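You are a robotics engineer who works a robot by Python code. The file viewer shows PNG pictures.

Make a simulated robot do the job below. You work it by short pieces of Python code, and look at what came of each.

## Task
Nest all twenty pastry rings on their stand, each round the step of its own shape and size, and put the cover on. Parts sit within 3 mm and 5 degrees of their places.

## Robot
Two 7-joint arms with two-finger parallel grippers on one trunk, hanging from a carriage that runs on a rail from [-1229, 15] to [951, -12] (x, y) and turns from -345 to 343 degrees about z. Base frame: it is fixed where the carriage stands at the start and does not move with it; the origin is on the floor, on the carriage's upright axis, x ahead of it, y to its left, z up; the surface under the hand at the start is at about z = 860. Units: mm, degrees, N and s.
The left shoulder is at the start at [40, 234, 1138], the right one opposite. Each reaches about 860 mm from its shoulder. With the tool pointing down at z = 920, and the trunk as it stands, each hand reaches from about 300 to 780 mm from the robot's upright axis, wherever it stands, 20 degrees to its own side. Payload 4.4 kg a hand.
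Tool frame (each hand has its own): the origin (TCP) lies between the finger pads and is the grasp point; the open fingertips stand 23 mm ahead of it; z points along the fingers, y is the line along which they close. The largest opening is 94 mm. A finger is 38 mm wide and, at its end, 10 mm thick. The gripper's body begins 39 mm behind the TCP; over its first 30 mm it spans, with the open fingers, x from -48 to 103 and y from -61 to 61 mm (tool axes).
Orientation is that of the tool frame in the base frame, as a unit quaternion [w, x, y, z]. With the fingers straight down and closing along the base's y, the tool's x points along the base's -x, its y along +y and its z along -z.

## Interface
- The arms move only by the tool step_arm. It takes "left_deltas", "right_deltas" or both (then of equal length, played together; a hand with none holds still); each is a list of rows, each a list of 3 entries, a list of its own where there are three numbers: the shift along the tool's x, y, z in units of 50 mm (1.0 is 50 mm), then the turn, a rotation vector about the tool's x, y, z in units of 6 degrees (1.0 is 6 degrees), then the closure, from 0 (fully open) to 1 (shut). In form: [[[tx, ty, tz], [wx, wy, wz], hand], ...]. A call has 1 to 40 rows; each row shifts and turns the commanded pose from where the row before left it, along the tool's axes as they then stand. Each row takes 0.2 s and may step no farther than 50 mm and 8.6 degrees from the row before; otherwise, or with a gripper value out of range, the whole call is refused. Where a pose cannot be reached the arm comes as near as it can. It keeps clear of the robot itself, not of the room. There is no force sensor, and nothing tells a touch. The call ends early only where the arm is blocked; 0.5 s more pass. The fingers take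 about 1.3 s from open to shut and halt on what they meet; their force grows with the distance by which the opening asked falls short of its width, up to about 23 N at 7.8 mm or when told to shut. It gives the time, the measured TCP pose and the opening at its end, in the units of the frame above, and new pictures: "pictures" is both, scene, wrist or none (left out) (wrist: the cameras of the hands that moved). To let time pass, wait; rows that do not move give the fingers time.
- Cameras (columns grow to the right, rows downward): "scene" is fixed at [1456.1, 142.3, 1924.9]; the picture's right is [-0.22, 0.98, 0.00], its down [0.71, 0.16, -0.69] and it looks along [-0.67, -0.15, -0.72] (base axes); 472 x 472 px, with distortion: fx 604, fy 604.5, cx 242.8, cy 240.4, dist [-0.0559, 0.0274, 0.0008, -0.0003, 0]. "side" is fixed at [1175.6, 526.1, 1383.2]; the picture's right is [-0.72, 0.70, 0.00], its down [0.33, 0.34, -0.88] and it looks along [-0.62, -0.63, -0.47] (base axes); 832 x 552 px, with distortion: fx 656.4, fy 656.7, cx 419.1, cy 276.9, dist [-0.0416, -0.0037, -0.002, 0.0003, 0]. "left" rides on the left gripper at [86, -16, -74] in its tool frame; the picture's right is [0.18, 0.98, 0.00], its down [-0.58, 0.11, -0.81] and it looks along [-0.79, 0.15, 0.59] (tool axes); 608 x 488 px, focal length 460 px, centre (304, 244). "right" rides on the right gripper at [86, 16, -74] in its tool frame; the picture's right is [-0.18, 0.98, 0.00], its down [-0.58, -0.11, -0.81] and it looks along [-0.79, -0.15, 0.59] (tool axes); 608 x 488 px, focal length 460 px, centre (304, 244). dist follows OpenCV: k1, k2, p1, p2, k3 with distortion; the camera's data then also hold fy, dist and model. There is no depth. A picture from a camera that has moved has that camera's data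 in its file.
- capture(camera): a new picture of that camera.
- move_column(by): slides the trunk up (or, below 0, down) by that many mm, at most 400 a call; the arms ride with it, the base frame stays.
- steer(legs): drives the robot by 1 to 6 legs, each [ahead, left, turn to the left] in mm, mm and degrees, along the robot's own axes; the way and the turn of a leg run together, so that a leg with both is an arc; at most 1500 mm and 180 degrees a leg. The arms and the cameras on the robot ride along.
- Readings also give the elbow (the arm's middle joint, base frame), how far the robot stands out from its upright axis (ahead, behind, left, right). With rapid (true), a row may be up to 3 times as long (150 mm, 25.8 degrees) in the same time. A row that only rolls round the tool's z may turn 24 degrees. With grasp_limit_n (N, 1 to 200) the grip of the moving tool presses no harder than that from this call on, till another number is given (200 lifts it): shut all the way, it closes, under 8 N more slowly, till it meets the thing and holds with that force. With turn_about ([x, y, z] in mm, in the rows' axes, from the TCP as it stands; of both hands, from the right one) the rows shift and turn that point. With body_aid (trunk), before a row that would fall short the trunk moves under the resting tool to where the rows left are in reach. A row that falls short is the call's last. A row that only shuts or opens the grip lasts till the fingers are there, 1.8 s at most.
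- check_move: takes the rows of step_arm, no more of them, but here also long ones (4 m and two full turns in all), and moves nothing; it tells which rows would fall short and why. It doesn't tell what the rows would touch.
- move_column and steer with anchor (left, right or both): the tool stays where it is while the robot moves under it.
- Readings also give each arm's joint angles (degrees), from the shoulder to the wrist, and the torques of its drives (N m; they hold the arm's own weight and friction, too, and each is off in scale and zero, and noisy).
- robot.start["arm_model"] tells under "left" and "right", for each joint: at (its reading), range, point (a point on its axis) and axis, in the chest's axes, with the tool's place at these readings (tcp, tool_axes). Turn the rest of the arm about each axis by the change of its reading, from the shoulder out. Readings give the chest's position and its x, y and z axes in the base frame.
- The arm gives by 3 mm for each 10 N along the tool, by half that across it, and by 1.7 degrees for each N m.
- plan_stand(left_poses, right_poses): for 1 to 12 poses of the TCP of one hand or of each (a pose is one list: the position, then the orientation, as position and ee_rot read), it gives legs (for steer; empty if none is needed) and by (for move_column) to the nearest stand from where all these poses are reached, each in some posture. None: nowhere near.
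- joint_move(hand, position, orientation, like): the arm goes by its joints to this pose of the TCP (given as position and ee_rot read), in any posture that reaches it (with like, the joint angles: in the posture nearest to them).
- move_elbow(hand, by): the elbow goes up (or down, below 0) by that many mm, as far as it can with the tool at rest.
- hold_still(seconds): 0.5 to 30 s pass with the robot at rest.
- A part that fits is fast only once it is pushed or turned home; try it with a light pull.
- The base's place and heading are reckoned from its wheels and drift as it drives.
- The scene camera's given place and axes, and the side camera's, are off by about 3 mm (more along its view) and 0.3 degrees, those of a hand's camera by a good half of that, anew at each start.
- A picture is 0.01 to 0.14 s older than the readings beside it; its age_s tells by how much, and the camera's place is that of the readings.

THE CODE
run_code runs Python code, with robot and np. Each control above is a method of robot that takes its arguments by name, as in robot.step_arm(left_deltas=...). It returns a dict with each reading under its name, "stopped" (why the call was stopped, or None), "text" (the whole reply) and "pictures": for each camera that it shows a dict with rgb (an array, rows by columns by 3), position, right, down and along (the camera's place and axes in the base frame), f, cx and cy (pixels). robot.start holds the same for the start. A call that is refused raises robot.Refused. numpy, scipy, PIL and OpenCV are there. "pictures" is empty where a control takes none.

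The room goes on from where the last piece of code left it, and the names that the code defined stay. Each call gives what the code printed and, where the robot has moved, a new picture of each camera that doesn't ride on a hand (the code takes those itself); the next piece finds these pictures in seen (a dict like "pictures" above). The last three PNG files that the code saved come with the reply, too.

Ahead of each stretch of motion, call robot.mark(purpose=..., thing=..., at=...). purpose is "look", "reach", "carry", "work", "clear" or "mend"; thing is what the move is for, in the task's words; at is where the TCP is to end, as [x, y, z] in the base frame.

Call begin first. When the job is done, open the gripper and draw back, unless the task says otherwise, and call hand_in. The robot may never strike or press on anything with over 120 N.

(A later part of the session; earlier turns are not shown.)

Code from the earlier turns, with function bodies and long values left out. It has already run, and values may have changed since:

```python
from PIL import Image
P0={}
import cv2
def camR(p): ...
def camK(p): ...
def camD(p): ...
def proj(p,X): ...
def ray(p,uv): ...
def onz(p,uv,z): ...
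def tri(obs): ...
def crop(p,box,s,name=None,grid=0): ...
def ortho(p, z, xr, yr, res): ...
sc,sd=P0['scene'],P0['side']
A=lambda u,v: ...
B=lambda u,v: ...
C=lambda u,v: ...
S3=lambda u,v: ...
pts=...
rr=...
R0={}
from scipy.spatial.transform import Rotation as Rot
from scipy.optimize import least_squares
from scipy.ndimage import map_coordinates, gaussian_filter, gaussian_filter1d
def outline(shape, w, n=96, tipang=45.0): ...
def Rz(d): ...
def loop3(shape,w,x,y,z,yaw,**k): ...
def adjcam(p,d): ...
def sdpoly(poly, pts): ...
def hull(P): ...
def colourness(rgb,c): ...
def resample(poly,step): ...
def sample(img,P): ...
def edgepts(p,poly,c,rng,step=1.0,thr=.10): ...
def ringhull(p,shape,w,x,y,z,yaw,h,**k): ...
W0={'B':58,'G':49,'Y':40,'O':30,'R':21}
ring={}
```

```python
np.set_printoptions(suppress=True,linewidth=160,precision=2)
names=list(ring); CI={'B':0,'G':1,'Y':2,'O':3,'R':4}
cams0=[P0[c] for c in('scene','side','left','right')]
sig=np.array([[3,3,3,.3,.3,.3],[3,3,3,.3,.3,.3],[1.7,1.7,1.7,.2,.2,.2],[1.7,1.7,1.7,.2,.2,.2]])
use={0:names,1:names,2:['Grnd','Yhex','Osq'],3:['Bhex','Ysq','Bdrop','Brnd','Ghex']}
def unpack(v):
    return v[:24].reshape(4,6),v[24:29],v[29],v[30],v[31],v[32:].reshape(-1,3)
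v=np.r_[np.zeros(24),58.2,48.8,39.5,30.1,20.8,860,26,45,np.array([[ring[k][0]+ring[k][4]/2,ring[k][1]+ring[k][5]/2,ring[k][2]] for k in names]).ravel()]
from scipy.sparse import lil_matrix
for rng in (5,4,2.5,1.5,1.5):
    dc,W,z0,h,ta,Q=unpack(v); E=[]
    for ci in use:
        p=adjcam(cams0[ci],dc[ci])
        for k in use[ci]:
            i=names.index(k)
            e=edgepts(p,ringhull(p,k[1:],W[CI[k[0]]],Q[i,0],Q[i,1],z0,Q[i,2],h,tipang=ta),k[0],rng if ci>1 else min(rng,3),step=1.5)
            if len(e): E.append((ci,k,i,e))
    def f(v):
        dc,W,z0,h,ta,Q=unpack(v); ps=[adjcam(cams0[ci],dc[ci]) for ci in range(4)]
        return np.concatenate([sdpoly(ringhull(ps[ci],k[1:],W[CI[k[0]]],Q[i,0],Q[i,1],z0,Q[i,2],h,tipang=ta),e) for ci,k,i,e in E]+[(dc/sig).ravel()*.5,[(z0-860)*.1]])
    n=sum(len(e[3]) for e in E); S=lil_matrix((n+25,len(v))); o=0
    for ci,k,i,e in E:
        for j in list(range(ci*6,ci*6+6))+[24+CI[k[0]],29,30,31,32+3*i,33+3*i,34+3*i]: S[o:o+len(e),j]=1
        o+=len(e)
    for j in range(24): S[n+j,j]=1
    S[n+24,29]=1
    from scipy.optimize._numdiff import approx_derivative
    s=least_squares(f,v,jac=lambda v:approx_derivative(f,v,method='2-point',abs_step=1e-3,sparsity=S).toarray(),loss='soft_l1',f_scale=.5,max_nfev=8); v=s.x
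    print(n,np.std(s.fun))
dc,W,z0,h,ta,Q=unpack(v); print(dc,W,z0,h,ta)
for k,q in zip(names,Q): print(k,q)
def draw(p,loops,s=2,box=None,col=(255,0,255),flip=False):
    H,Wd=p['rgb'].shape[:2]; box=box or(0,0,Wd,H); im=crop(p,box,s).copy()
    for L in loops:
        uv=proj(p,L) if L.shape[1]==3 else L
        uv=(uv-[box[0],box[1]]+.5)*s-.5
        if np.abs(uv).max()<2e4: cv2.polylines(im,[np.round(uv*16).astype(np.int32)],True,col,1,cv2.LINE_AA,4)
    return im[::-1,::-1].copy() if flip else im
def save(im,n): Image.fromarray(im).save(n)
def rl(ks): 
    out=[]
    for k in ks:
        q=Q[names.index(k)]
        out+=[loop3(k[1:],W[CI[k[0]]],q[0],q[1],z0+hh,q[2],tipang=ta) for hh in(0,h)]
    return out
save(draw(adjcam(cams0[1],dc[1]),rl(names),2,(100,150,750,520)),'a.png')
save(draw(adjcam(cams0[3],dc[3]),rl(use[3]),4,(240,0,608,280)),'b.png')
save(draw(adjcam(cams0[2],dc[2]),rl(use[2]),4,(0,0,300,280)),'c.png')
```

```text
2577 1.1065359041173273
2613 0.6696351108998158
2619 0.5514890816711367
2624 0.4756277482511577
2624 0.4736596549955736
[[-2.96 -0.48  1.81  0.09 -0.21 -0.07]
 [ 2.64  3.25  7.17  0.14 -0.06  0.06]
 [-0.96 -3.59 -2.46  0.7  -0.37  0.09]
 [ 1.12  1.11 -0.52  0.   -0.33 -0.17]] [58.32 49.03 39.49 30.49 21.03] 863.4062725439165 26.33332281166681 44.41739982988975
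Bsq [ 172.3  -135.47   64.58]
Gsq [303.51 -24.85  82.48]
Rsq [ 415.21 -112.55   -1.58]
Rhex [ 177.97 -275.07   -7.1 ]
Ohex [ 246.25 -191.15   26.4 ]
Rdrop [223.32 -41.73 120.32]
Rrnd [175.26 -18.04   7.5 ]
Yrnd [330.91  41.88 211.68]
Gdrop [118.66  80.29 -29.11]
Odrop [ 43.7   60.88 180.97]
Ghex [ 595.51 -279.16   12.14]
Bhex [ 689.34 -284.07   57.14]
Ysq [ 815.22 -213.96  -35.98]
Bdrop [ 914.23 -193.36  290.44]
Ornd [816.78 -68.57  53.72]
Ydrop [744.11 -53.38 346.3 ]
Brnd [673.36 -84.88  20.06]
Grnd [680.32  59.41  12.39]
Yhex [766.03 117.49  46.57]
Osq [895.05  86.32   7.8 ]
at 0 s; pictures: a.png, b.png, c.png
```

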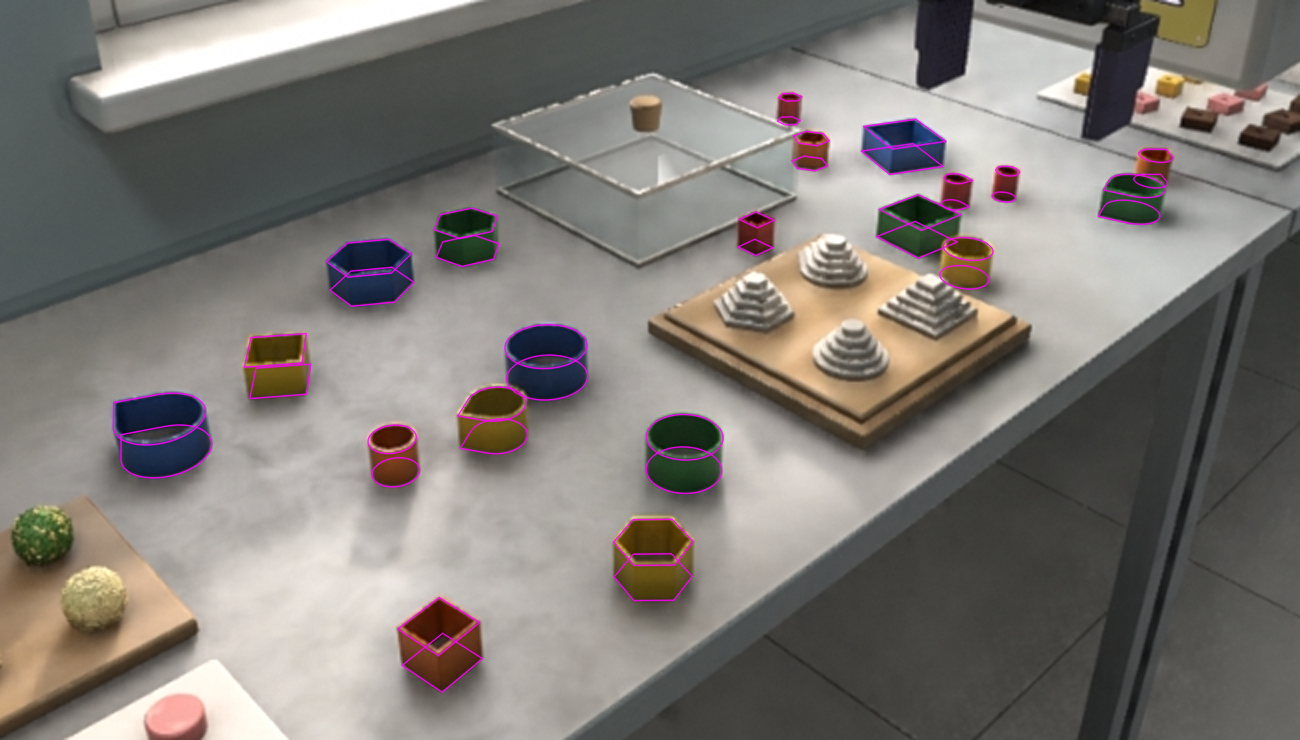

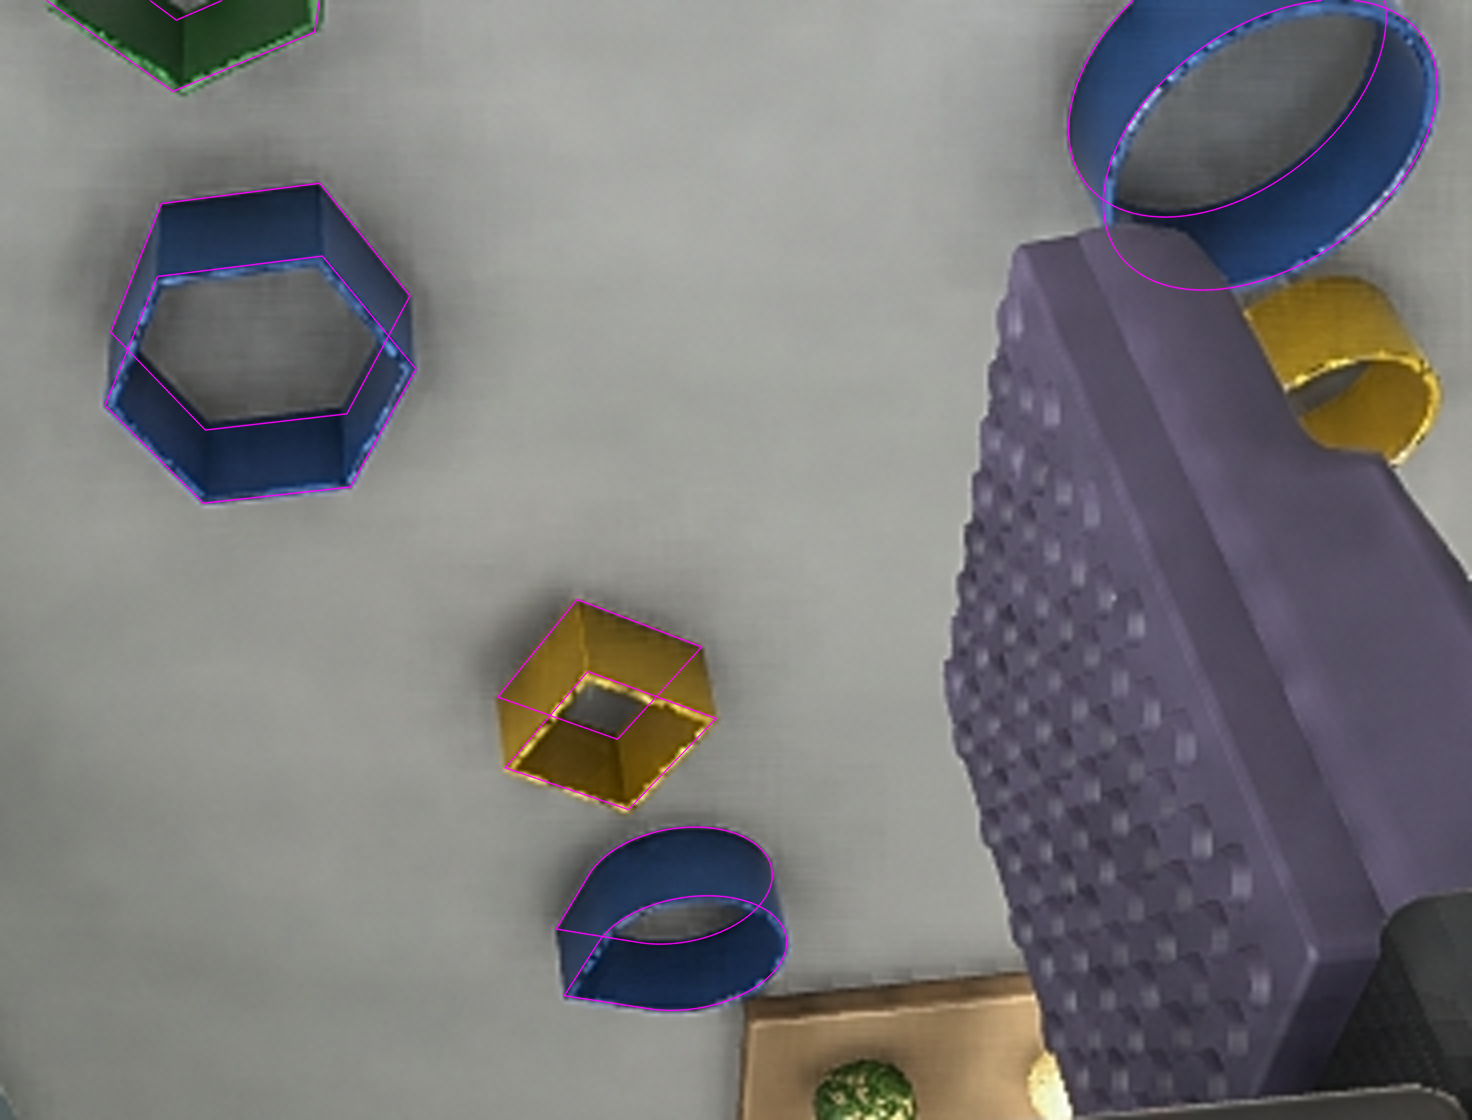

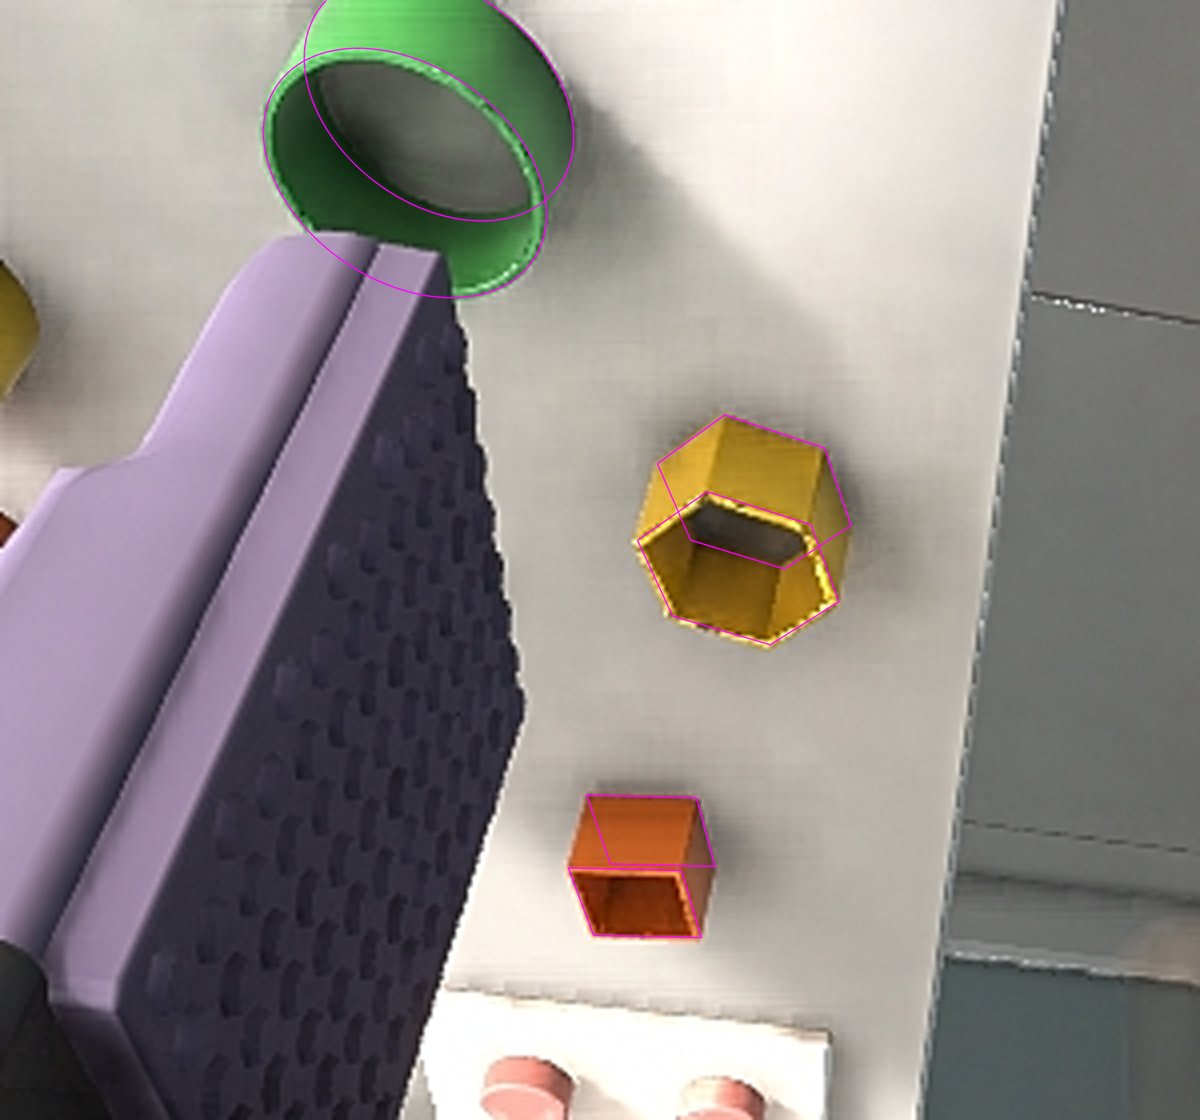

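```python
scA=adjcam(cams0[0],dc[0]*.5); sdA=adjcam(cams0[1],dc[1]*.5)
crop(sd,(100,0,620,240),3,'a.png'); crop(sd,(560,0,832,280),4,'b.png'); crop(sc,(0,0,240,320),4,'c.png');
```

```text
at 0 s; pictures: a.png, b.png, c.png
```

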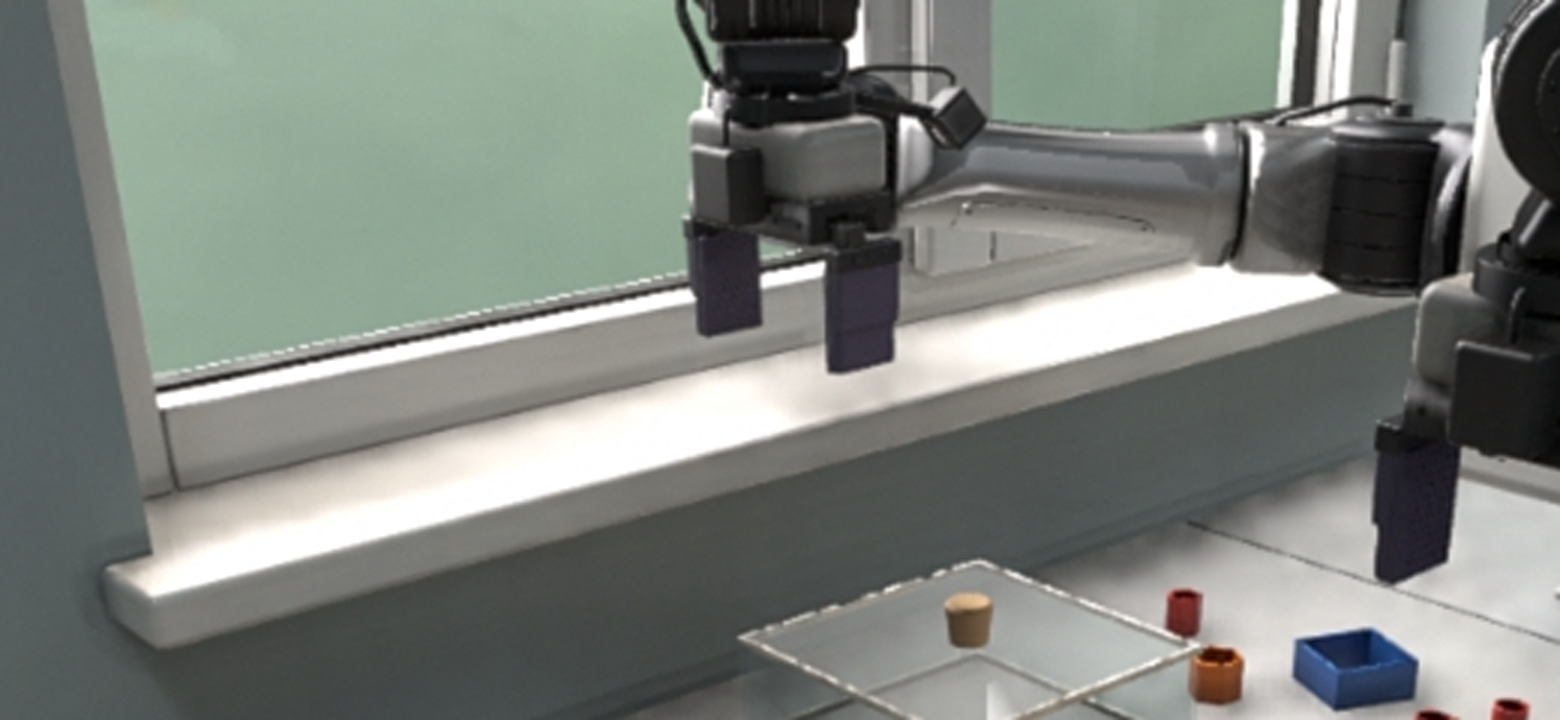

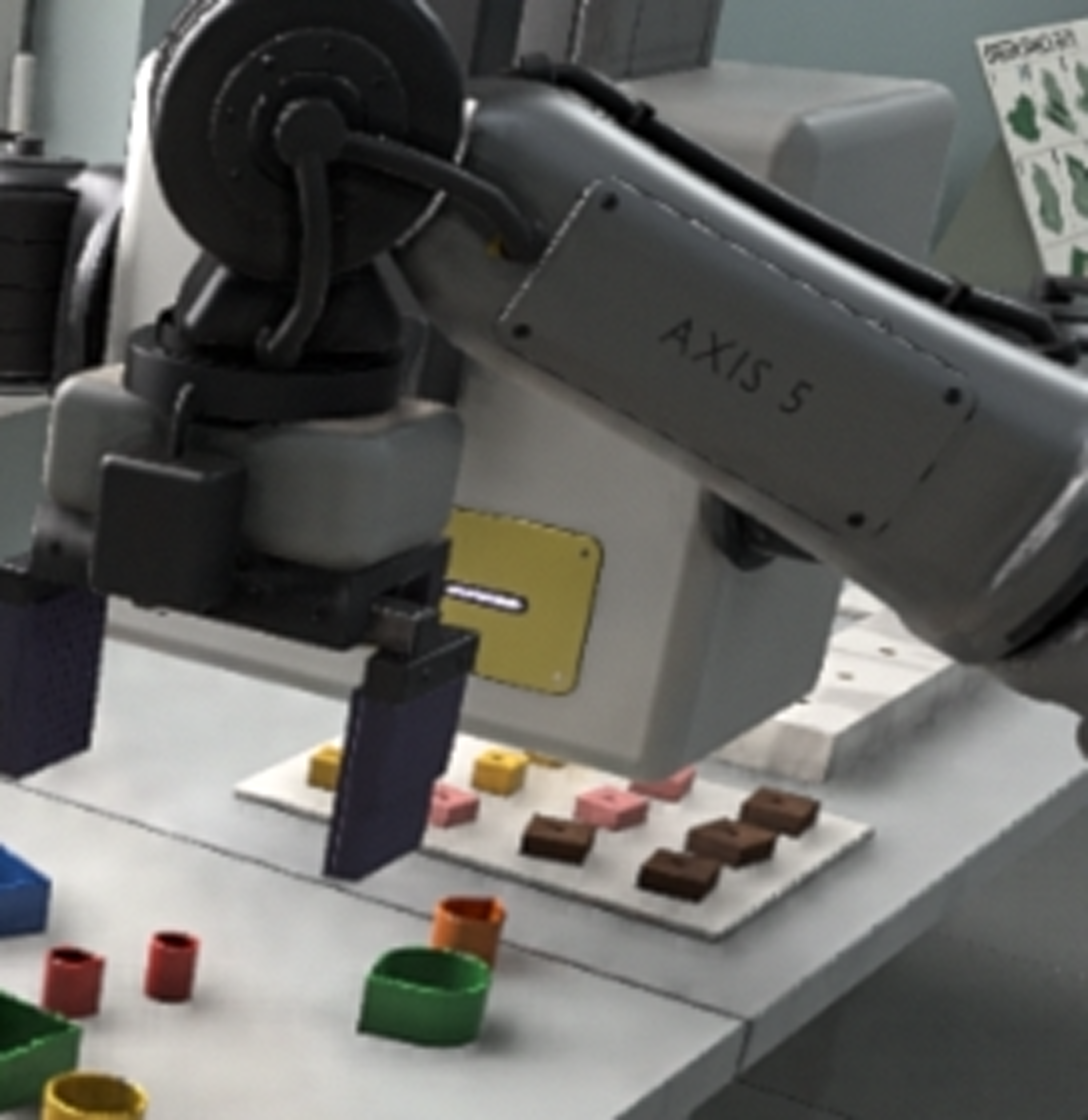

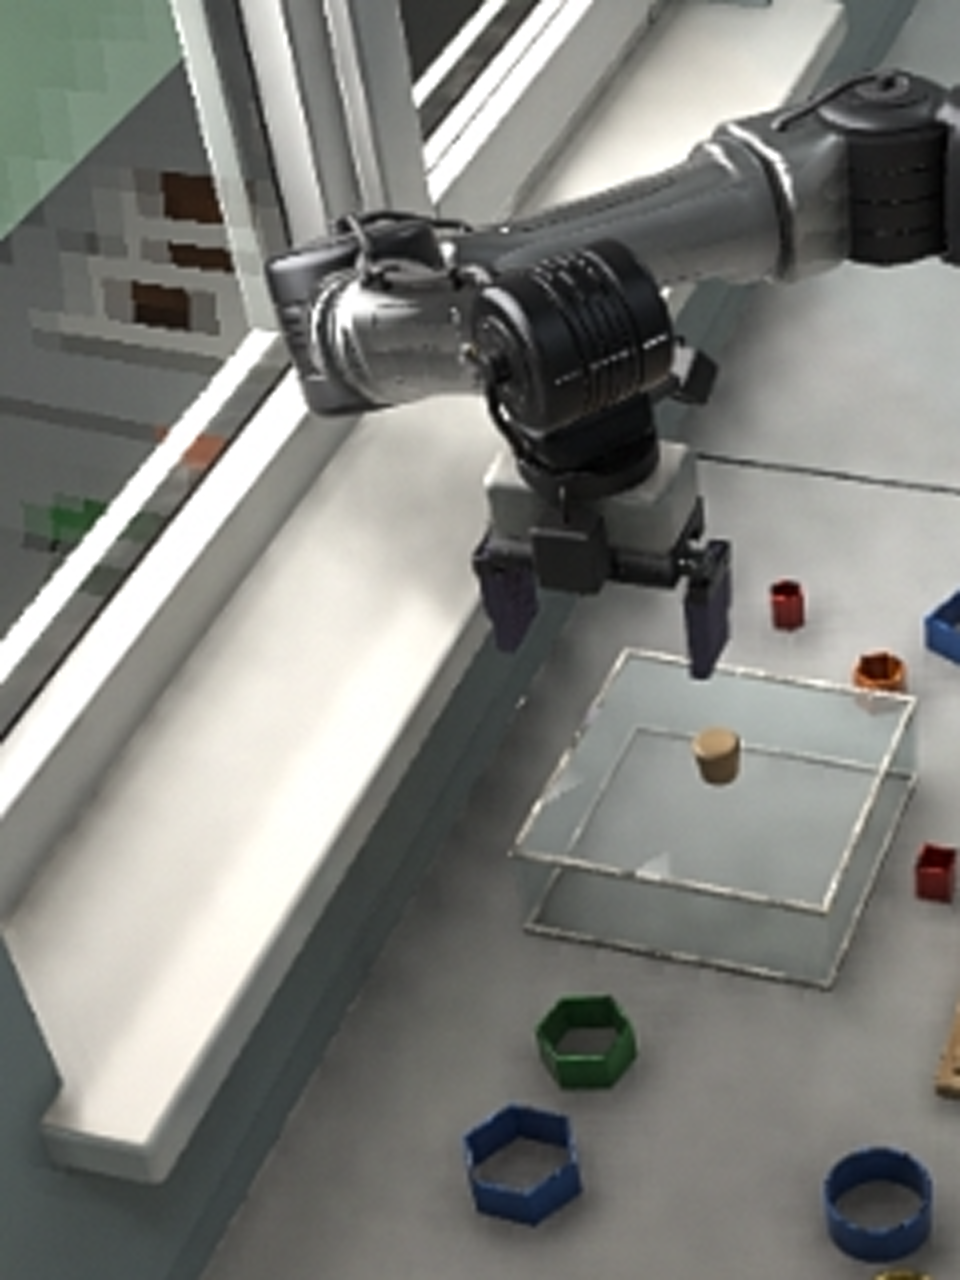

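```python
a_=lambda u,v:((u+.5)/3-.5+100,(v+.5)/3-.5); b_=lambda u,v:((u+.5)/4-.5+560,(v+.5)/4-.5); c_=lambda u,v:((u+.5)/4-.5,(v+.5)/4-.5)
X,e=tri([(scA,c_(150,1145)),(sdA,a_(155,597))]);print('sill corner',X,e); zs=X[2]
X,e=tri([(scA,c_(62,1085)),(sdA,a_(153,555))]);print('recess corner',X,e)
print('sill far',onz(scA,[c_(840,5),c_(660,20)],zs))
print('frame base',onz(scA,[c_(15,915),c_(350,430),c_(520,200)],zs),onz(sdA,[a_(176,488),a_(600,392)],zs))
print('wall base',onz(scA,[c_(205,1275),c_(580,600)],861))
def onplane(p,uv,ax,val):
    d=ray(p,uv); t=(val-p['position'][ax])/d[:,ax]; return (p['position']+d*t[:,None]).squeeze()
print('trunk bottom',onplane(sdA,[b_(650,780)],0,85),onplane(scA,[S3(752,312),S3(1085,345)],0,88))
print('mullion',onplane(scA,[c_(425,190),c_(330,215),c_(280,320)],1,-590))
AM=robot.start['arm_model']
def fk(h,q,full=False):
    m=AM[h]; R=np.eye(3); t=np.zeros(3); pts=[]; axs=[]
    for i in range(7):
        p=R@np.array(m['point'][i])+t; a=R@np.array(m['axis'][i]); pts.append(p); axs.append(a)
        Ri=Rot.from_rotvec(a/np.linalg.norm(a)*np.radians(q[i]-m['at'][i])).as_matrix()
        R=Ri@R; t=Ri@(t-p)+p
    P=R@np.array(m['tcp'])+t; Rt=R@np.array(m['tool_axes']).T
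    return (P,Rt,np.array(pts),np.array(axs)) if full else (P,Rt)
RD=np.diag([-1.,1,-1])
def Rtool(psi): return Rz(psi)@RD
def quat(R):
    q=Rot.from_matrix(R).as_quat(); return [q[3],q[0],q[1],q[2]]
for h_ in('left','right'):
    P,Rt,pts,axs=fk(h_,AM[h_]['at'],True); print(h_,np.linalg.norm(pts[3]-pts[1]),np.linalg.norm(pts[5]-pts[3]))
    q=np.array(AM[h_]['at']);
    for e in (2,20,40,144):
        q[3]=e; pts=fk(h_,q,True)[2]; print(e,np.linalg.norm(pts[5]-pts[1]))
```

```text
sill corner [ 828.3  -402.62 1029.86] [array([-0.,  0.]), array([ 0., -0.])]
recess corner [ 802.55 -462.53 1029.42] [array([ 0., -0.]), array([-0.,  0.])]
sill far [[-422.87 -391.39 1029.86]
 [-364.43 -529.33 1029.86]]
frame base [[ 700.6  -542.25 1029.86]
 [ 246.12 -544.4  1029.86]
 [ -59.58 -539.27 1029.86]] [[ 745.4  -558.87 1029.86]
 [ 456.34 -551.21 1029.86]]
wall base [[ 787.69 -435.16  861.  ]
 [ 182.16 -428.87  861.  ]]
trunk bottom [ 85.   142.33 987.7 ] [[  88.   -142.88  994.79]
 [  88.    156.21 1005.32]]
mullion [[ -11.15 -590.   1058.17]
 [ 132.27 -590.   1116.91]
 [ 223.94 -590.   1092.62]]
left 375.7730964292149 326.90142245025487
2 700.8538941600084
20 700.1556826278063
40 679.2751090925179
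144 279.7186442437614
right 375.82863116053306 326.9699986237269
2 700.983988536688
20 700.2718787205386
40 679.3724567267578
144 279.68517904059365
at 0 s; pictures: none, as the robot has not moved
```

```python
def xline(l1,l2):
    Aa=[];bb=[]
    for p,pts in(l1,l2):
        for uv in pts:
            d=ray(p,uv)[0]; n=np.array([d[2],-d[1]]); n/=np.linalg.norm(n); Aa.append(n); bb.append(n@p['position'][1:])
    return np.linalg.lstsq(np.array(Aa),np.array(bb),rcond=None)[0]
print('bead',xline((scA,[c_(0,668),c_(262,335)]),(sdA,[a_(155,375),a_(690,270)])))
print('frame top',xline((scA,[c_(0,822),c_(305,415)]),(sdA,[a_(172,408),a_(690,303)])))
print('frame base',xline((scA,[c_(15,915),c_(350,430)]),(sdA,[a_(176,488),a_(600,392)])))
for y in(-550,-580,-610): print(y,onplane(scA,[c_(425,190),c_(385,205),c_(330,215),c_(280,300),c_(255,320)],1,y)[:,[0,2]].round().tolist(), onplane(sdA,[a_(990,100),a_(930,50),a_(865,30)],1,y)[:,[0,2]].round().tolist())
r=robot.check_move(right_deltas=[[[0,0,4],[0,0,0],0],[[3,0,0],[0,0,0],0]]); print(r)
def poses(L): return [list(map(float,list(p)+quat(Rtool(s)))) for p,s in L]
print(robot.plan_stand(left_poses=poses([((44,61,900),0),((432,-16,960),90),((524,74,960),0),((178,-275,900),0),((524,-18,960),0)])))
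```

```text
bead [-602.39 1083.47]
frame top [-543.31 1078.7 ]
frame base [-539.37 1035.03]
-550 [[69.0, 1106.0], [130.0, 1127.0], [205.0, 1161.0], [286.0, 1149.0], [319.0, 1155.0]] [[96.0, 1178.0], [157.0, 1218.0], [218.0, 1235.0]]
-580 [[9.0, 1070.0], [73.0, 1093.0], [150.0, 1128.0], [235.0, 1115.0], [270.0, 1121.0]] [[66.0, 1172.0], [128.0, 1213.0], [191.0, 1231.0]]
-610 [[-51.0, 1034.0], [15.0, 1058.0], [96.0, 1095.0], [185.0, 1082.0], [221.0, 1088.0]] [[36.0, 1166.0], [100.0, 1208.0], [164.0, 1227.0]]
{'stopped': None, 'text': 'every row is in reach', 'every row is in reach': '', 'pictures': {}}
{'stopped': None, 'text': 'legs: [[0.0, 0.0, -15.0]]\nby: 200.0', 'legs': [[0.0, 0.0, -15.0]], 'by': 200.0, 'pictures': {}}
at 0 s; pictures: scene, side
```

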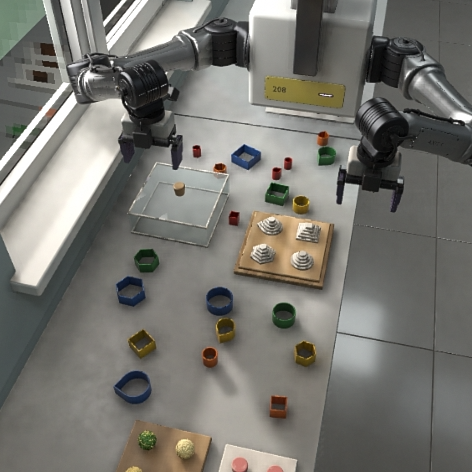

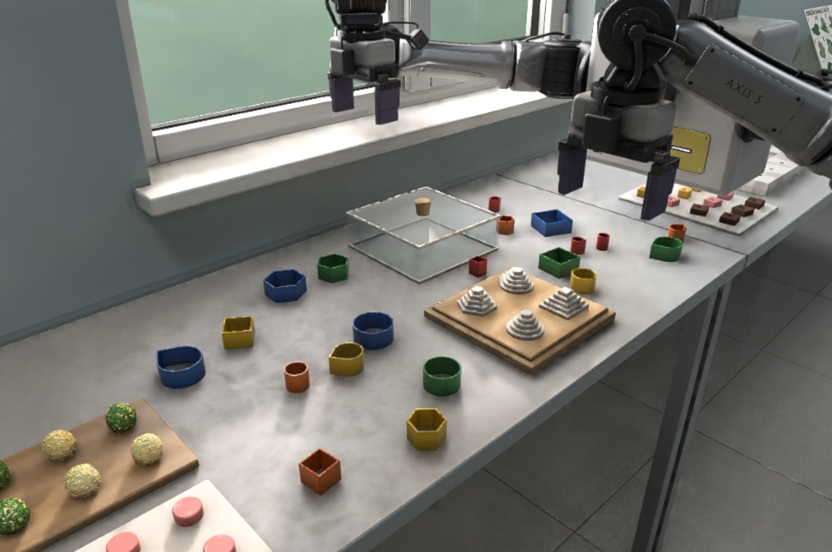

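```python
def swivel(h,pts):
    S,E,Wr=pts[1],pts[3],pts[5]; u=(Wr-S)/np.linalg.norm(Wr-S); up=np.array([0,0,1.])-u*u[2]; up/=np.linalg.norm(up)
    out=np.cross(up,u)*(1 if h=='left' else -1); e=E-S
    return np.degrees(np.arctan2(e@up,e@out))
def ik(h,P,R,sw,q0=None):
    q=np.array(AM[h]['at'] if q0 is None else q0,float); rg=np.array(AM[h]['range'])
    for it in range(60):
        p,Rt,pts,axs=fk(h,q,True)
        s0=swivel(h,pts)
        e=np.r_[P-p,Rot.from_matrix(R@Rt.T).as_rotvec()*200,np.radians(sw-s0)*100]
        if np.abs(e).max()<.1: return q,pts
        J=np.zeros((7,7))
        for i in range(7):
            J[:3,i]=np.cross(axs[i],p-pts[i]); J[3:6,i]=axs[i]*200
            if i<4:
                pp=pts.copy(); pp[i+1:]+=np.cross(axs[i],pts[i+1:]-pts[i])*1e-4; J[6,i]=np.radians(swivel(h,pp)-s0)/1e-4*100
        dq=np.degrees(J.T@np.linalg.solve(J@J.T+np.eye(7)*25,e)); dq*=min(1,20/np.abs(dq).max())
        q=q+dq; q[3]=max(q[3],12)
    return None,None
RP={k:Q[names.index(k)].copy() for k in names}
cones={'rnd':(526,73),'hex':(525,-19),'drop':(434,-16),'sq':(433,74)}
def table(b,col,items,sws=(0,25,45)):
    print('b',b,'col',col)
    for k,(x,y),z in items:
        s=f'{k:6s}'
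        for h in('left','right'):
            s+=' | '+h[0]
            for sw in sws:
                q,pts=ik(h,np.array([x-b,y,z-1137.4-col]),Rtool(0),sw)
                if q is None: s+='  ----------------'; continue
                rg=np.array(AM[h]['range']); m=np.minimum(q-rg[:,0],rg[:,1]-q); j=np.argmin(m)
                s+=f'  j{j+1}:{m[j]:4.0f} e{pts[3][0]+b:4.0f},{pts[3][1]:4.0f}'
            if q is not None: s+=f' q7={q[6]:.0f}'
        print(s)
near=['Rsq','Rhex','Rdrop','Rrnd','Ohex','Odrop','Yrnd','Gsq','Gdrop','Bsq']; far=[k for k in names if k not in near]
ci_=[('c'+k,v_,935) for k,v_ in cones.items()]
table(-140,0,[(k,RP[k][:2],900) for k in near]+ci_)
table(205,0,[(k,RP[k][:2],900) for k in far]+ci_+[('knob',(408,-253),960),('mid',(479,28),1020)])
```

```text
b -140 col 0
Rsq    | l  j2:  19 e 269, 178  j2:  16 e 268, 161  j2:  11 e 254, 132 q7=62 | r  j6:  30 e 241,-387  j3:  28 e 249,-363  j3:   9 e 247,-317 q7=57
Rhex   | l  j2:  -2 e 223,  47  j2:  -6 e 212,  29  j2: -11 e 182,   4 q7=96 | r  j4:   2 e  50,-575  j4:   2 e  88,-551  j3: -15 e 120,-492 q7=83
Rdrop  | l  j4:  29 e 270, 280  j4:  29 e 269, 248  j3:  19 e 244, 197 q7=102 | r  j4:  20 e 249,-367  j4:  20 e 256,-331  j3:  14 e 240,-272 q7=102
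Rrnd   | l  j4:  19 e 268, 294  j4:  19 e 268, 257  j4:  19 e 240, 203 q7=114 | r  j4:  15 e 260,-333  j4:  15 e 263,-294  j4:  15 e 240,-236 q7=115
Ohex   | l  j2:  12 e 260, 134  j2:   8 e 252, 112  j2:   2 e 224,  78 q7=91 | r  j4:  14 e 157,-505  j4:  14 e 180,-473  j3:  -0 e 190,-412 q7=84
Odrop  | l  j4:  -8 e 265, 301  j4:  -8 e 269, 249  j4:  -8 e 238, 185 q7=155 | r  j4:  11 e 268,-176  j4:  11 e 255,-137  j2:   5 e 209, -93 q7=145
Yrnd   | l  j6:  30 e 252, 358  j3:  29 e 258, 329  j3:  12 e 248, 277 q7=77 | r  j6:  30 e 271,-278  j2:  30 e 271,-251  j3:  16 e 254,-206 q7=79
Gsq    | l  j6:  30 e 268, 299  j3:  31 e 269, 270  j3:  16 e 251, 221 q7=85 | r  j6:  30 e 256,-347  j3:  29 e 261,-317  j3:  14 e 247,-264 q7=84
Gdrop  | l  j4:  -0 e 241, 383  j4:  -0 e 254, 338  j4:  -0 e 237, 272 q7=130 | r  j4:  21 e 272,-207  j2:  18 e 263,-172  j2:  10 e 225,-126 q7=125
Bsq    | l  j2:  19 e 269, 175  j2:  14 e 259, 147  j2:   7 e 225, 106 q7=109 | r  j4:   4 e 195,-461  j4:   4 e 217,-422  j4:   4 e 216,-355 q7=109
crnd   | l  j6:  28 e 273, 279  j3:  32 e 273, 265  j3:  13 e 268, 239 q7=37 | r  j2:   8 e 252,-105  j2:   7 e 251,-101  j2:   5 e 249, -94 q7=35
chex   | l  j2:  21 e 272, 188  j2:  19 e 271, 178  j3:  14 e 265, 160 q7=39 | r  j2:  27 e 275,-229  j2:  25 e 274,-218  j3:  14 e 269,-195 q7=39
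cdrop  | l  j6:  28 e 274, 268  j2:  30 e 271, 250  j3:  16 e 258, 214 q7=58 | r  j6:  28 e 270,-298  j3:  32 e 268,-279  j3:  15 e 257,-241 q7=57
csq    | l  j6:  28 e 257, 349  j3:  30 e 258, 328  j3:  12 e 250, 286 q7=55 | r  j2:  24 e 274,-211  j2:  21 e 271,-196  j2:  16 e 257,-165 q7=58
b 205 col 0
Ghex   | l  j2:  -3 e 567,  45  j2:  -6 e 559,  30  j2: -10 e 536,   7 q7=83 | r  j4:  15 e 428,-559  j3:  11 e 458,-534  j3: -10 e 483,-478 q7=68
Bhex   | l  j2: -10 e 539,   4  j2: -12 e 536,  -3  j2: -15 e 527, -14 q7=63 | r  j6:  30 e 475,-529  j3:  18 e 496,-506  j3:  -4 e 514,-454 q7=51
Ysq    | l  ----------------  ----------------  ---------------- | r  j6:  30 e 567,-424  j3:  27 e 577,-405  j3:   6 e 583,-364 q7=39
Bdrop  | l  ----------------  ----------------  ---------------- | r  j6:  31 e 611,-310  j3:  31 e 615,-301  j3:  11 e 617,-281 q7=21
Ornd   | l  j2:  21 e 616, 187  j2:  18 e 615, 173  j2:  13 e 607, 148 q7=51 | r  j6:  31 e 609,-319  j3:  30 e 613,-300  j3:  12 e 610,-263 q7=48
Ydrop  | l  j2:  30 e 618, 246  j2:  26 e 618, 225  j3:  16 e 605, 188 q7=66 | r  j6:  30 e 601,-346  j3:  29 e 607,-321  j3:  12 e 600,-276 q7=63
Brnd   | l  j2:  28 e 618, 236  j2:  24 e 616, 211  j2:  17 e 597, 170 q7=79 | r  j6:  30 e 581,-397  j3:  27 e 590,-368  j3:  10 e 584,-314 q7=76
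Grnd   | l  j6:  30 e 592, 373  j3:  28 e 599, 344  j3:  11 e 590, 292 q7=76 | r  j6:  30 e 618,-260  j2:  27 e 617,-234  j3:  17 e 599,-191 q7=78
Yhex   | l  j6:  30 e 585, 388  j3:  28 e 594, 365  j3:   9 e 593, 319 q7=55 | r  j2:  18 e 613,-169  j2:  15 e 611,-153  j2:  10 e 599,-125 q7=60
Osq    | l  j6:  31 e 618, 256  j2:  29 e 621, 246  j3:  12 e 619, 225 q7=31 | r  ----------------  ----------------  ----------------
crnd   | l  j4:   9 e 584, 395  j4:   9 e 583, 362  j4:   9 e 562, 303 q7=107 | r  j4:  26 e 620,-240  j2:  24 e 608,-214  j2:  17 e 572,-170 q7=108
chex   | l  j4:  19 e 615, 295  j4:  19 e 606, 266  j4:  19 e 574, 216 q7=109 | r  j4:  14 e 606,-336  j4:  14 e 600,-304  j4:  14 e 572,-251 q7=109
cdrop  | l  j4:   7 e 619, 253  j4:   7 e 606, 222  j4:   7 e 564, 176 q7=132 | r  j4:   2 e 616,-287  j4:   2 e 606,-254  j4:   2 e 566,-204 q7=133
csq    | l  j4:  -5 e 599, 355  j4:  -5 e 597, 318  j4:  -5 e 566, 260 q7=133 | r  j4:  16 e 618,-195  j4:  16 e 601,-169  j2:  11 e 556,-130 q7=128
knob   | l  j2:  -4 e 563,  35  j2:  -6 e 543,  25  j2: -10 e 499,   8 q7=115 | r  j4: -20 e 392,-580  j4: -20 e 408,-551  j4: -20 e 425,-487 q7=101
mid    | l  j4:   6 e 608, 328  j4:   6 e 574, 319  j4:   6 e 524, 281 q7=107 | r  j4:  14 e 618,-267  j4:  14 e 587,-261  j4:  14 e 535,-229 q7=108
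at 0 s; pictures: none, as the robot has not moved
```

```python
def table(b,col,items,sws=(-75,-45,-15)):
    print('b',b,'col',col)
    for k,(x,y),z in items:
        s=f'{k:6s}'
        for h in('left','right'):
            s+=' | '+h[0]; q0=np.array([20,10,0,80,0,-70,0.]) 
            for sw in sws:
                q,pts=ik(h,np.array([x-b,y,z-1137.4-col]),Rtool(0),sw)
                if q is None: s+='  ----------------------'; continue
                rg=np.array(AM[h]['range']); m=np.minimum(q-rg[:,0],rg[:,1]-q); j=np.argmin(m)
                s+=f'  j{j+1}:{m[j]:3.0f} {pts[3][0]+b:4.0f},{pts[3][1]:4.0f},{pts[3][2]+1137+col:4.0f}'
                if sw==sws[1]: s+=f' q7={q[6]:4.0f}'
        print(s)
table(0,270,[(k,RP[k][:2],900) for k in near]+ci_)
table(290,270,[(k,RP[k][:2],900) for k in far]+ci_+[('knob',(408,-253),960),('mid',(479,28),1020)])
```

```text
b 0 col 270
Rsq    | l  j2: 12  207, 139,1084  j2: 19  276, 178,1120 q7=  68  j2: 20  337, 181,1183 | r  j6: 16  129,-269,1043  j6: 25  199,-356,1089 q7=  51  j6: 40  283,-392,1167
Rhex   | l  j2: -2  132,  47,1095  j2: -3  205,  44,1128 q7=  98  j2: -8  253,  18,1186 | r  j4: 18 -148,-258,1082  j4: 18 -118,-405,1112 q7=  25  j4: 18  -23,-513,1163
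Rdrop  | l  j6: 15  102, 261,1037  j6: 24  224, 285,1083 q7=  93  j2: 30  325, 252,1163 | r  j6: 16   55,-321,1042  j6: 24  183,-365,1085 q7=  85  j4: 30  301,-344,1160
Rrnd   | l  j6: 16   86, 296,1039  j6: 24  218, 305,1084 q7= 100  j3: 24  323, 257,1160 | r  j6: 16   67,-326,1044  j6: 24  203,-343,1086 q7=  97  j3: 25  316,-296,1160
Ohex   | l  j2: 10  150, 122,1066  j2: 12  241, 133,1106 q7=  92  j2:  8  309, 108,1177 | r  j6: 18  -50,-329,1055  j4: 24   37,-441,1093 q7=  52  j4: 24  159,-491,1160
Odrop  | l  j4: 20  112, 381,1068  j3: 17  244, 316,1102 q7= 130  j3: -2  322, 201,1161 | r  j6: 16  109,-259,1038  j2: 23  229,-208,1083 q7= 127  j3:  8  299,-118,1161
Yrnd   | l  j6: 15  100, 272,1038  j6: 24  200, 341,1084 q7=  69  j6: 39  301, 351,1164 | r  j6: 17  139,-222,1045  j6: 25  238,-271,1090 q7=  76  j2: 33  328,-267,1168
Gsq    | l  j6: 16  119, 244,1040  j6: 25  226, 292,1086 q7=  79  j2: 35  323, 285,1165 | r  j6: 15   94,-275,1037  j6: 24  202,-335,1083 q7=  75  j6: 39  307,-336,1163
Gdrop  | l  j4: 20   41, 398,1069  j4: 20  188, 397,1102 q7= 104  j3: 14  308, 328,1161 | r  j6: 15  106,-246,1037  j6: 24  230,-226,1083 q7= 113  j2: 15  315,-161,1162
Bsq    | l  j6: 16  121, 187,1043  j2: 20  233, 185,1089 q7= 104  j2: 13  313, 140,1167 | r  j4: 19  -37,-386,1072  j4: 19   96,-451,1105 q7=  78  j4: 19  236,-440,1161
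crnd   | l  j6: 18  234, 220,1086  j6: 26  283, 290,1126 q7=  45  j6: 40  339, 322,1196 | r  j2: 10  270,-128,1130  j2: 17  315,-169,1159 q7=  52  j2: 20  356,-182,1210
chex   | l  j2: 15  256, 167,1107  j2: 25  306, 220,1142 q7=  51  j2: 29  356, 240,1203 | r  j2: 19  247,-191,1096  j6: 27  298,-251,1134 q7=  49  j2: 34  351,-276,1200
cdrop  | l  j6: 14  193, 202,1065  j6: 23  269, 266,1111 q7=  63  j2: 35  342, 284,1189 | r  j6: 13  182,-221,1059  j6: 22  258,-291,1106 q7=  61  j6: 38  334,-314,1187
csq    | l  j6: 12  161, 250,1052  j6: 21  233, 333,1100 q7=  55  j6: 37  313, 365,1184 | r  j2: 16  210,-164,1079  j2: 25  283,-216,1121 q7=  66  j2: 27  350,-227,1194
b 290 col 270
Ghex   | l  j2: -8  473,  14,1138  j2: -6  519,  23,1160 q7=  79  j2: -8  553,  14,1199 | r  j6: 16  270,-296,1041  j6: 24  304,-426,1085 q7=  29  j4: 30  388,-512,1160
Bhex   | l  ----------------------  ----------------------  ---------------------- | r  j6: 16  364,-303,1039  j6: 24  392,-418,1085 q7=  27  j6: 40  458,-491,1165
Ysq    | l  ----------------------  ----------------------  ---------------------- | r  j6: 21  494,-276,1071  j6: 29  526,-358,1111 q7=  30  j6: 43  576,-404,1178
Bdrop  | l  ----------------------  ----------------------  ---------------------- | r  j2: 25  602,-238,1148  j2: 33  616,-277,1167 q7=  19  j2: 38  638,-299,1202
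Ornd   | l  j2:  9  561, 123,1133  j2: 15  599, 156,1156 q7=  49  j2: 17  634, 166,1197 | r  j2: 22  525,-213,1086  j6: 31  571,-276,1122 q7=  43  j2: 38  624,-303,1183
Ydrop  | l  j2: 16  504, 168,1081  j2: 25  569, 217,1118 q7=  60  j2: 27  631, 229,1182 | r  j6: 19  470,-231,1058  j6: 27  536,-303,1100 q7=  53  j6: 42  609,-329,1174
Brnd   | l  j2: 17  471, 172,1064  j2: 25  553, 216,1105 q7=  71  j2: 25  626, 218,1176 | r  j6: 16  405,-270,1040  j6: 25  486,-352,1086 q7=  58  j6: 40  578,-380,1166
Grnd   | l  j6: 16  420, 257,1043  j6: 25  503, 333,1088 q7=  60  j6: 40  592, 356,1167 | r  j6: 19  467,-188,1060  j6: 28  549,-238,1102 q7=  69  j2: 29  625,-243,1174
Yhex   | l  j6: 19  468, 252,1058  j6: 27  523, 333,1100 q7=  45  j6: 42  591, 370,1174 | r  j2:  7  537,-108,1120  j2: 13  584,-141,1147 q7=  58  j2: 14  627,-147,1194
Osq    | l  j2: 18  596, 189,1146  j2: 26  618, 226,1166 q7=  30  j2: 29  644, 243,1201 | r  ----------------------  ----------------------  ----------------------
crnd   | l  j6: 10  331, 330,1044  j6: 19  457, 392,1090 q7=  80  j4: 23  580, 387,1172 | r  j6: 10  412,-228,1040  j6: 19  532,-254,1091 q7=  94  j2: 26  628,-227,1178
chex   | l  j6:  9  389, 272,1038  j6: 19  515, 308,1088 q7=  91  j4: 32  621, 283,1175 | r  j6:  9  368,-300,1039  j6: 19  495,-345,1088 q7=  87  j4: 28  610,-325,1173
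cdrop  | l  j6: 10  381, 302,1041  j6: 19  519, 300,1089 q7= 108  j3: 22  623, 240,1172 | r  j6: 11  366,-332,1046  j6: 19  509,-334,1092 q7= 106  j3: 21  620,-274,1171
csq    | l  j6: 13  327, 381,1061  j4: 16  475, 398,1101 q7=  99  j4: 16  601, 344,1171 | r  j6:  9  399,-246,1038  j6: 19  529,-239,1088 q7= 110  j2: 19  621,-182,1175
knob   | l  j2:  2  410,  71,1078  j2: -0  505,  59,1124 q7= 111  j2: -7  564,  22,1203 | r  j4:  3   81,-258,1126  j4:  3  124,-413,1148 q7=  31  j4:  3  237,-524,1187
mid    | l  j6: -6  376, 305,1041  j6:  6  518, 342,1100 q7= 100  j4: 11  634, 315,1202 | r  j6: -6  405,-257,1039  j6:  6  542,-282,1100 q7= 105  j4: 18  647,-251,1206
at 0 s; pictures: none, as the robot has not moved
```

```python
ST={}
LOG=[]
def upd(r):
    for k,v_ in r.items():
        if k not in('pictures','text'): ST[k]=v_
    ST['stopped']=r.get('stopped'); return r
upd(robot.start)
def pose(h):
    q=ST[h+'_ee_rot']; return np.array(ST[h+'_position'],float),Rot.from_quat([q[1],q[2],q[3],q[0]]).as_matrix()
def psi_of(R): return np.degrees(np.arctan2(-R[1,0],-R[0,0]))
def tilt_of(R): return np.degrees(R[:2,2])
def status(hs=('left','right')):
    for h in hs:
        P,R=pose(h); q=ST[h+'_joint angles']
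        print(h,P,'psi %.1f'%psi_of(R),'tilt',tilt_of(R),'w',ST[h+'_gripper_width'],'q',q,'elb',ST[h+'_elbow'],'sw %.0f'%swivel(h,fk(h,q,True)[2]))
    print('t',ST['time'],'stopped',ST['stopped'],'chest',ST['chest position'],'out',ST['stands out'],ST['robot x, y, heading'])
SH=[]
def shot(h,tag=''):
    r=robot.capture(camera=h); p=r['pictures'][h]
    if h+'_position' in r: upd(r)
    P,R=pose(h); p=dict(p); p.update(hand=h,P=P,R=R,tag=tag,w=ST[h+'_gripper_width'],id=len(SH)); SH.append(p); return p
for h_ in('left','right'):
    p=dict(P0[h_]); P,R=pose(h_); p.update(hand=h_,P=P,R=R,tag='start',w=94,id=len(SH)); SH.append(p)
robot.mark(purpose='reach',thing='red square pastry ring',at=[415,-113,899])
r=upd(robot.move_column(by=300,anchor='both')); print(r['text']); status()
```

```text
time: 5.0
left_position: [552.9, 187.8, 1137.5]
left_ee_rot: [-0.001, 0.0, 1.0, 0.001]
left_gripper_width: 94.3
left_joint angles: [66.4, 36.5, -77.0, 91.9, 71.2, -89.2, 53.5]
left_joint torques: [21.92, 2.61, 7.85, 1.53, -0.04, -0.4, -0.11]
left_elbow: [334.0, 433.1, 1315.1]
right_position: [535.4, -256.3, 1147.8]
right_ee_rot: [-0.001, -0.002, 1.0, 0.0]
right_gripper_width: 94.0
right_joint angles: [67.7, 46.2, -78.3, 97.0, 74.3, -87.3, 49.5]
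right_joint torques: [15.12, 4.72, 9.1, 3.68, 0.17, -0.09, 0.08]
right_elbow: [304.1, -485.6, 1337.0]
trunk travel left (down, up): [-575.0, 195.0]
robot x, y, heading: [-3.8, -0.7, 0.2]
stands out: [607.0, 94.0, 509.0, 560.0]
chest position: [-1.4, 0.6, 1435.6]
chest axes: [[1.0, 0.0, -0.0001], [0.0, 1.0, 0.0], [0.0001, 0.0, 1.0]]
left [ 552.9  187.8 1137.5] psi 0.0 tilt [-0.11  0.11] w 94.3 q [66.4, 36.5, -77.0, 91.9, 71.2, -89.2, 53.5] elb [334.0, 433.1, 1315.1] sw -12
right [ 535.4 -256.3 1147.8] psi 0.2 tilt [-0.11 -0.  ] w 94.0 q [67.7, 46.2, -78.3, 97.0, 74.3, -87.3, 49.5] elb [304.1, -485.6, 1337.0] sw -7
t 5.0 stopped None chest [-1.4, 0.6, 1435.6] out [607.0, 94.0, 509.0, 560.0] [-3.8, -0.7, 0.2]
at 5 s; pictures: scene, side
```

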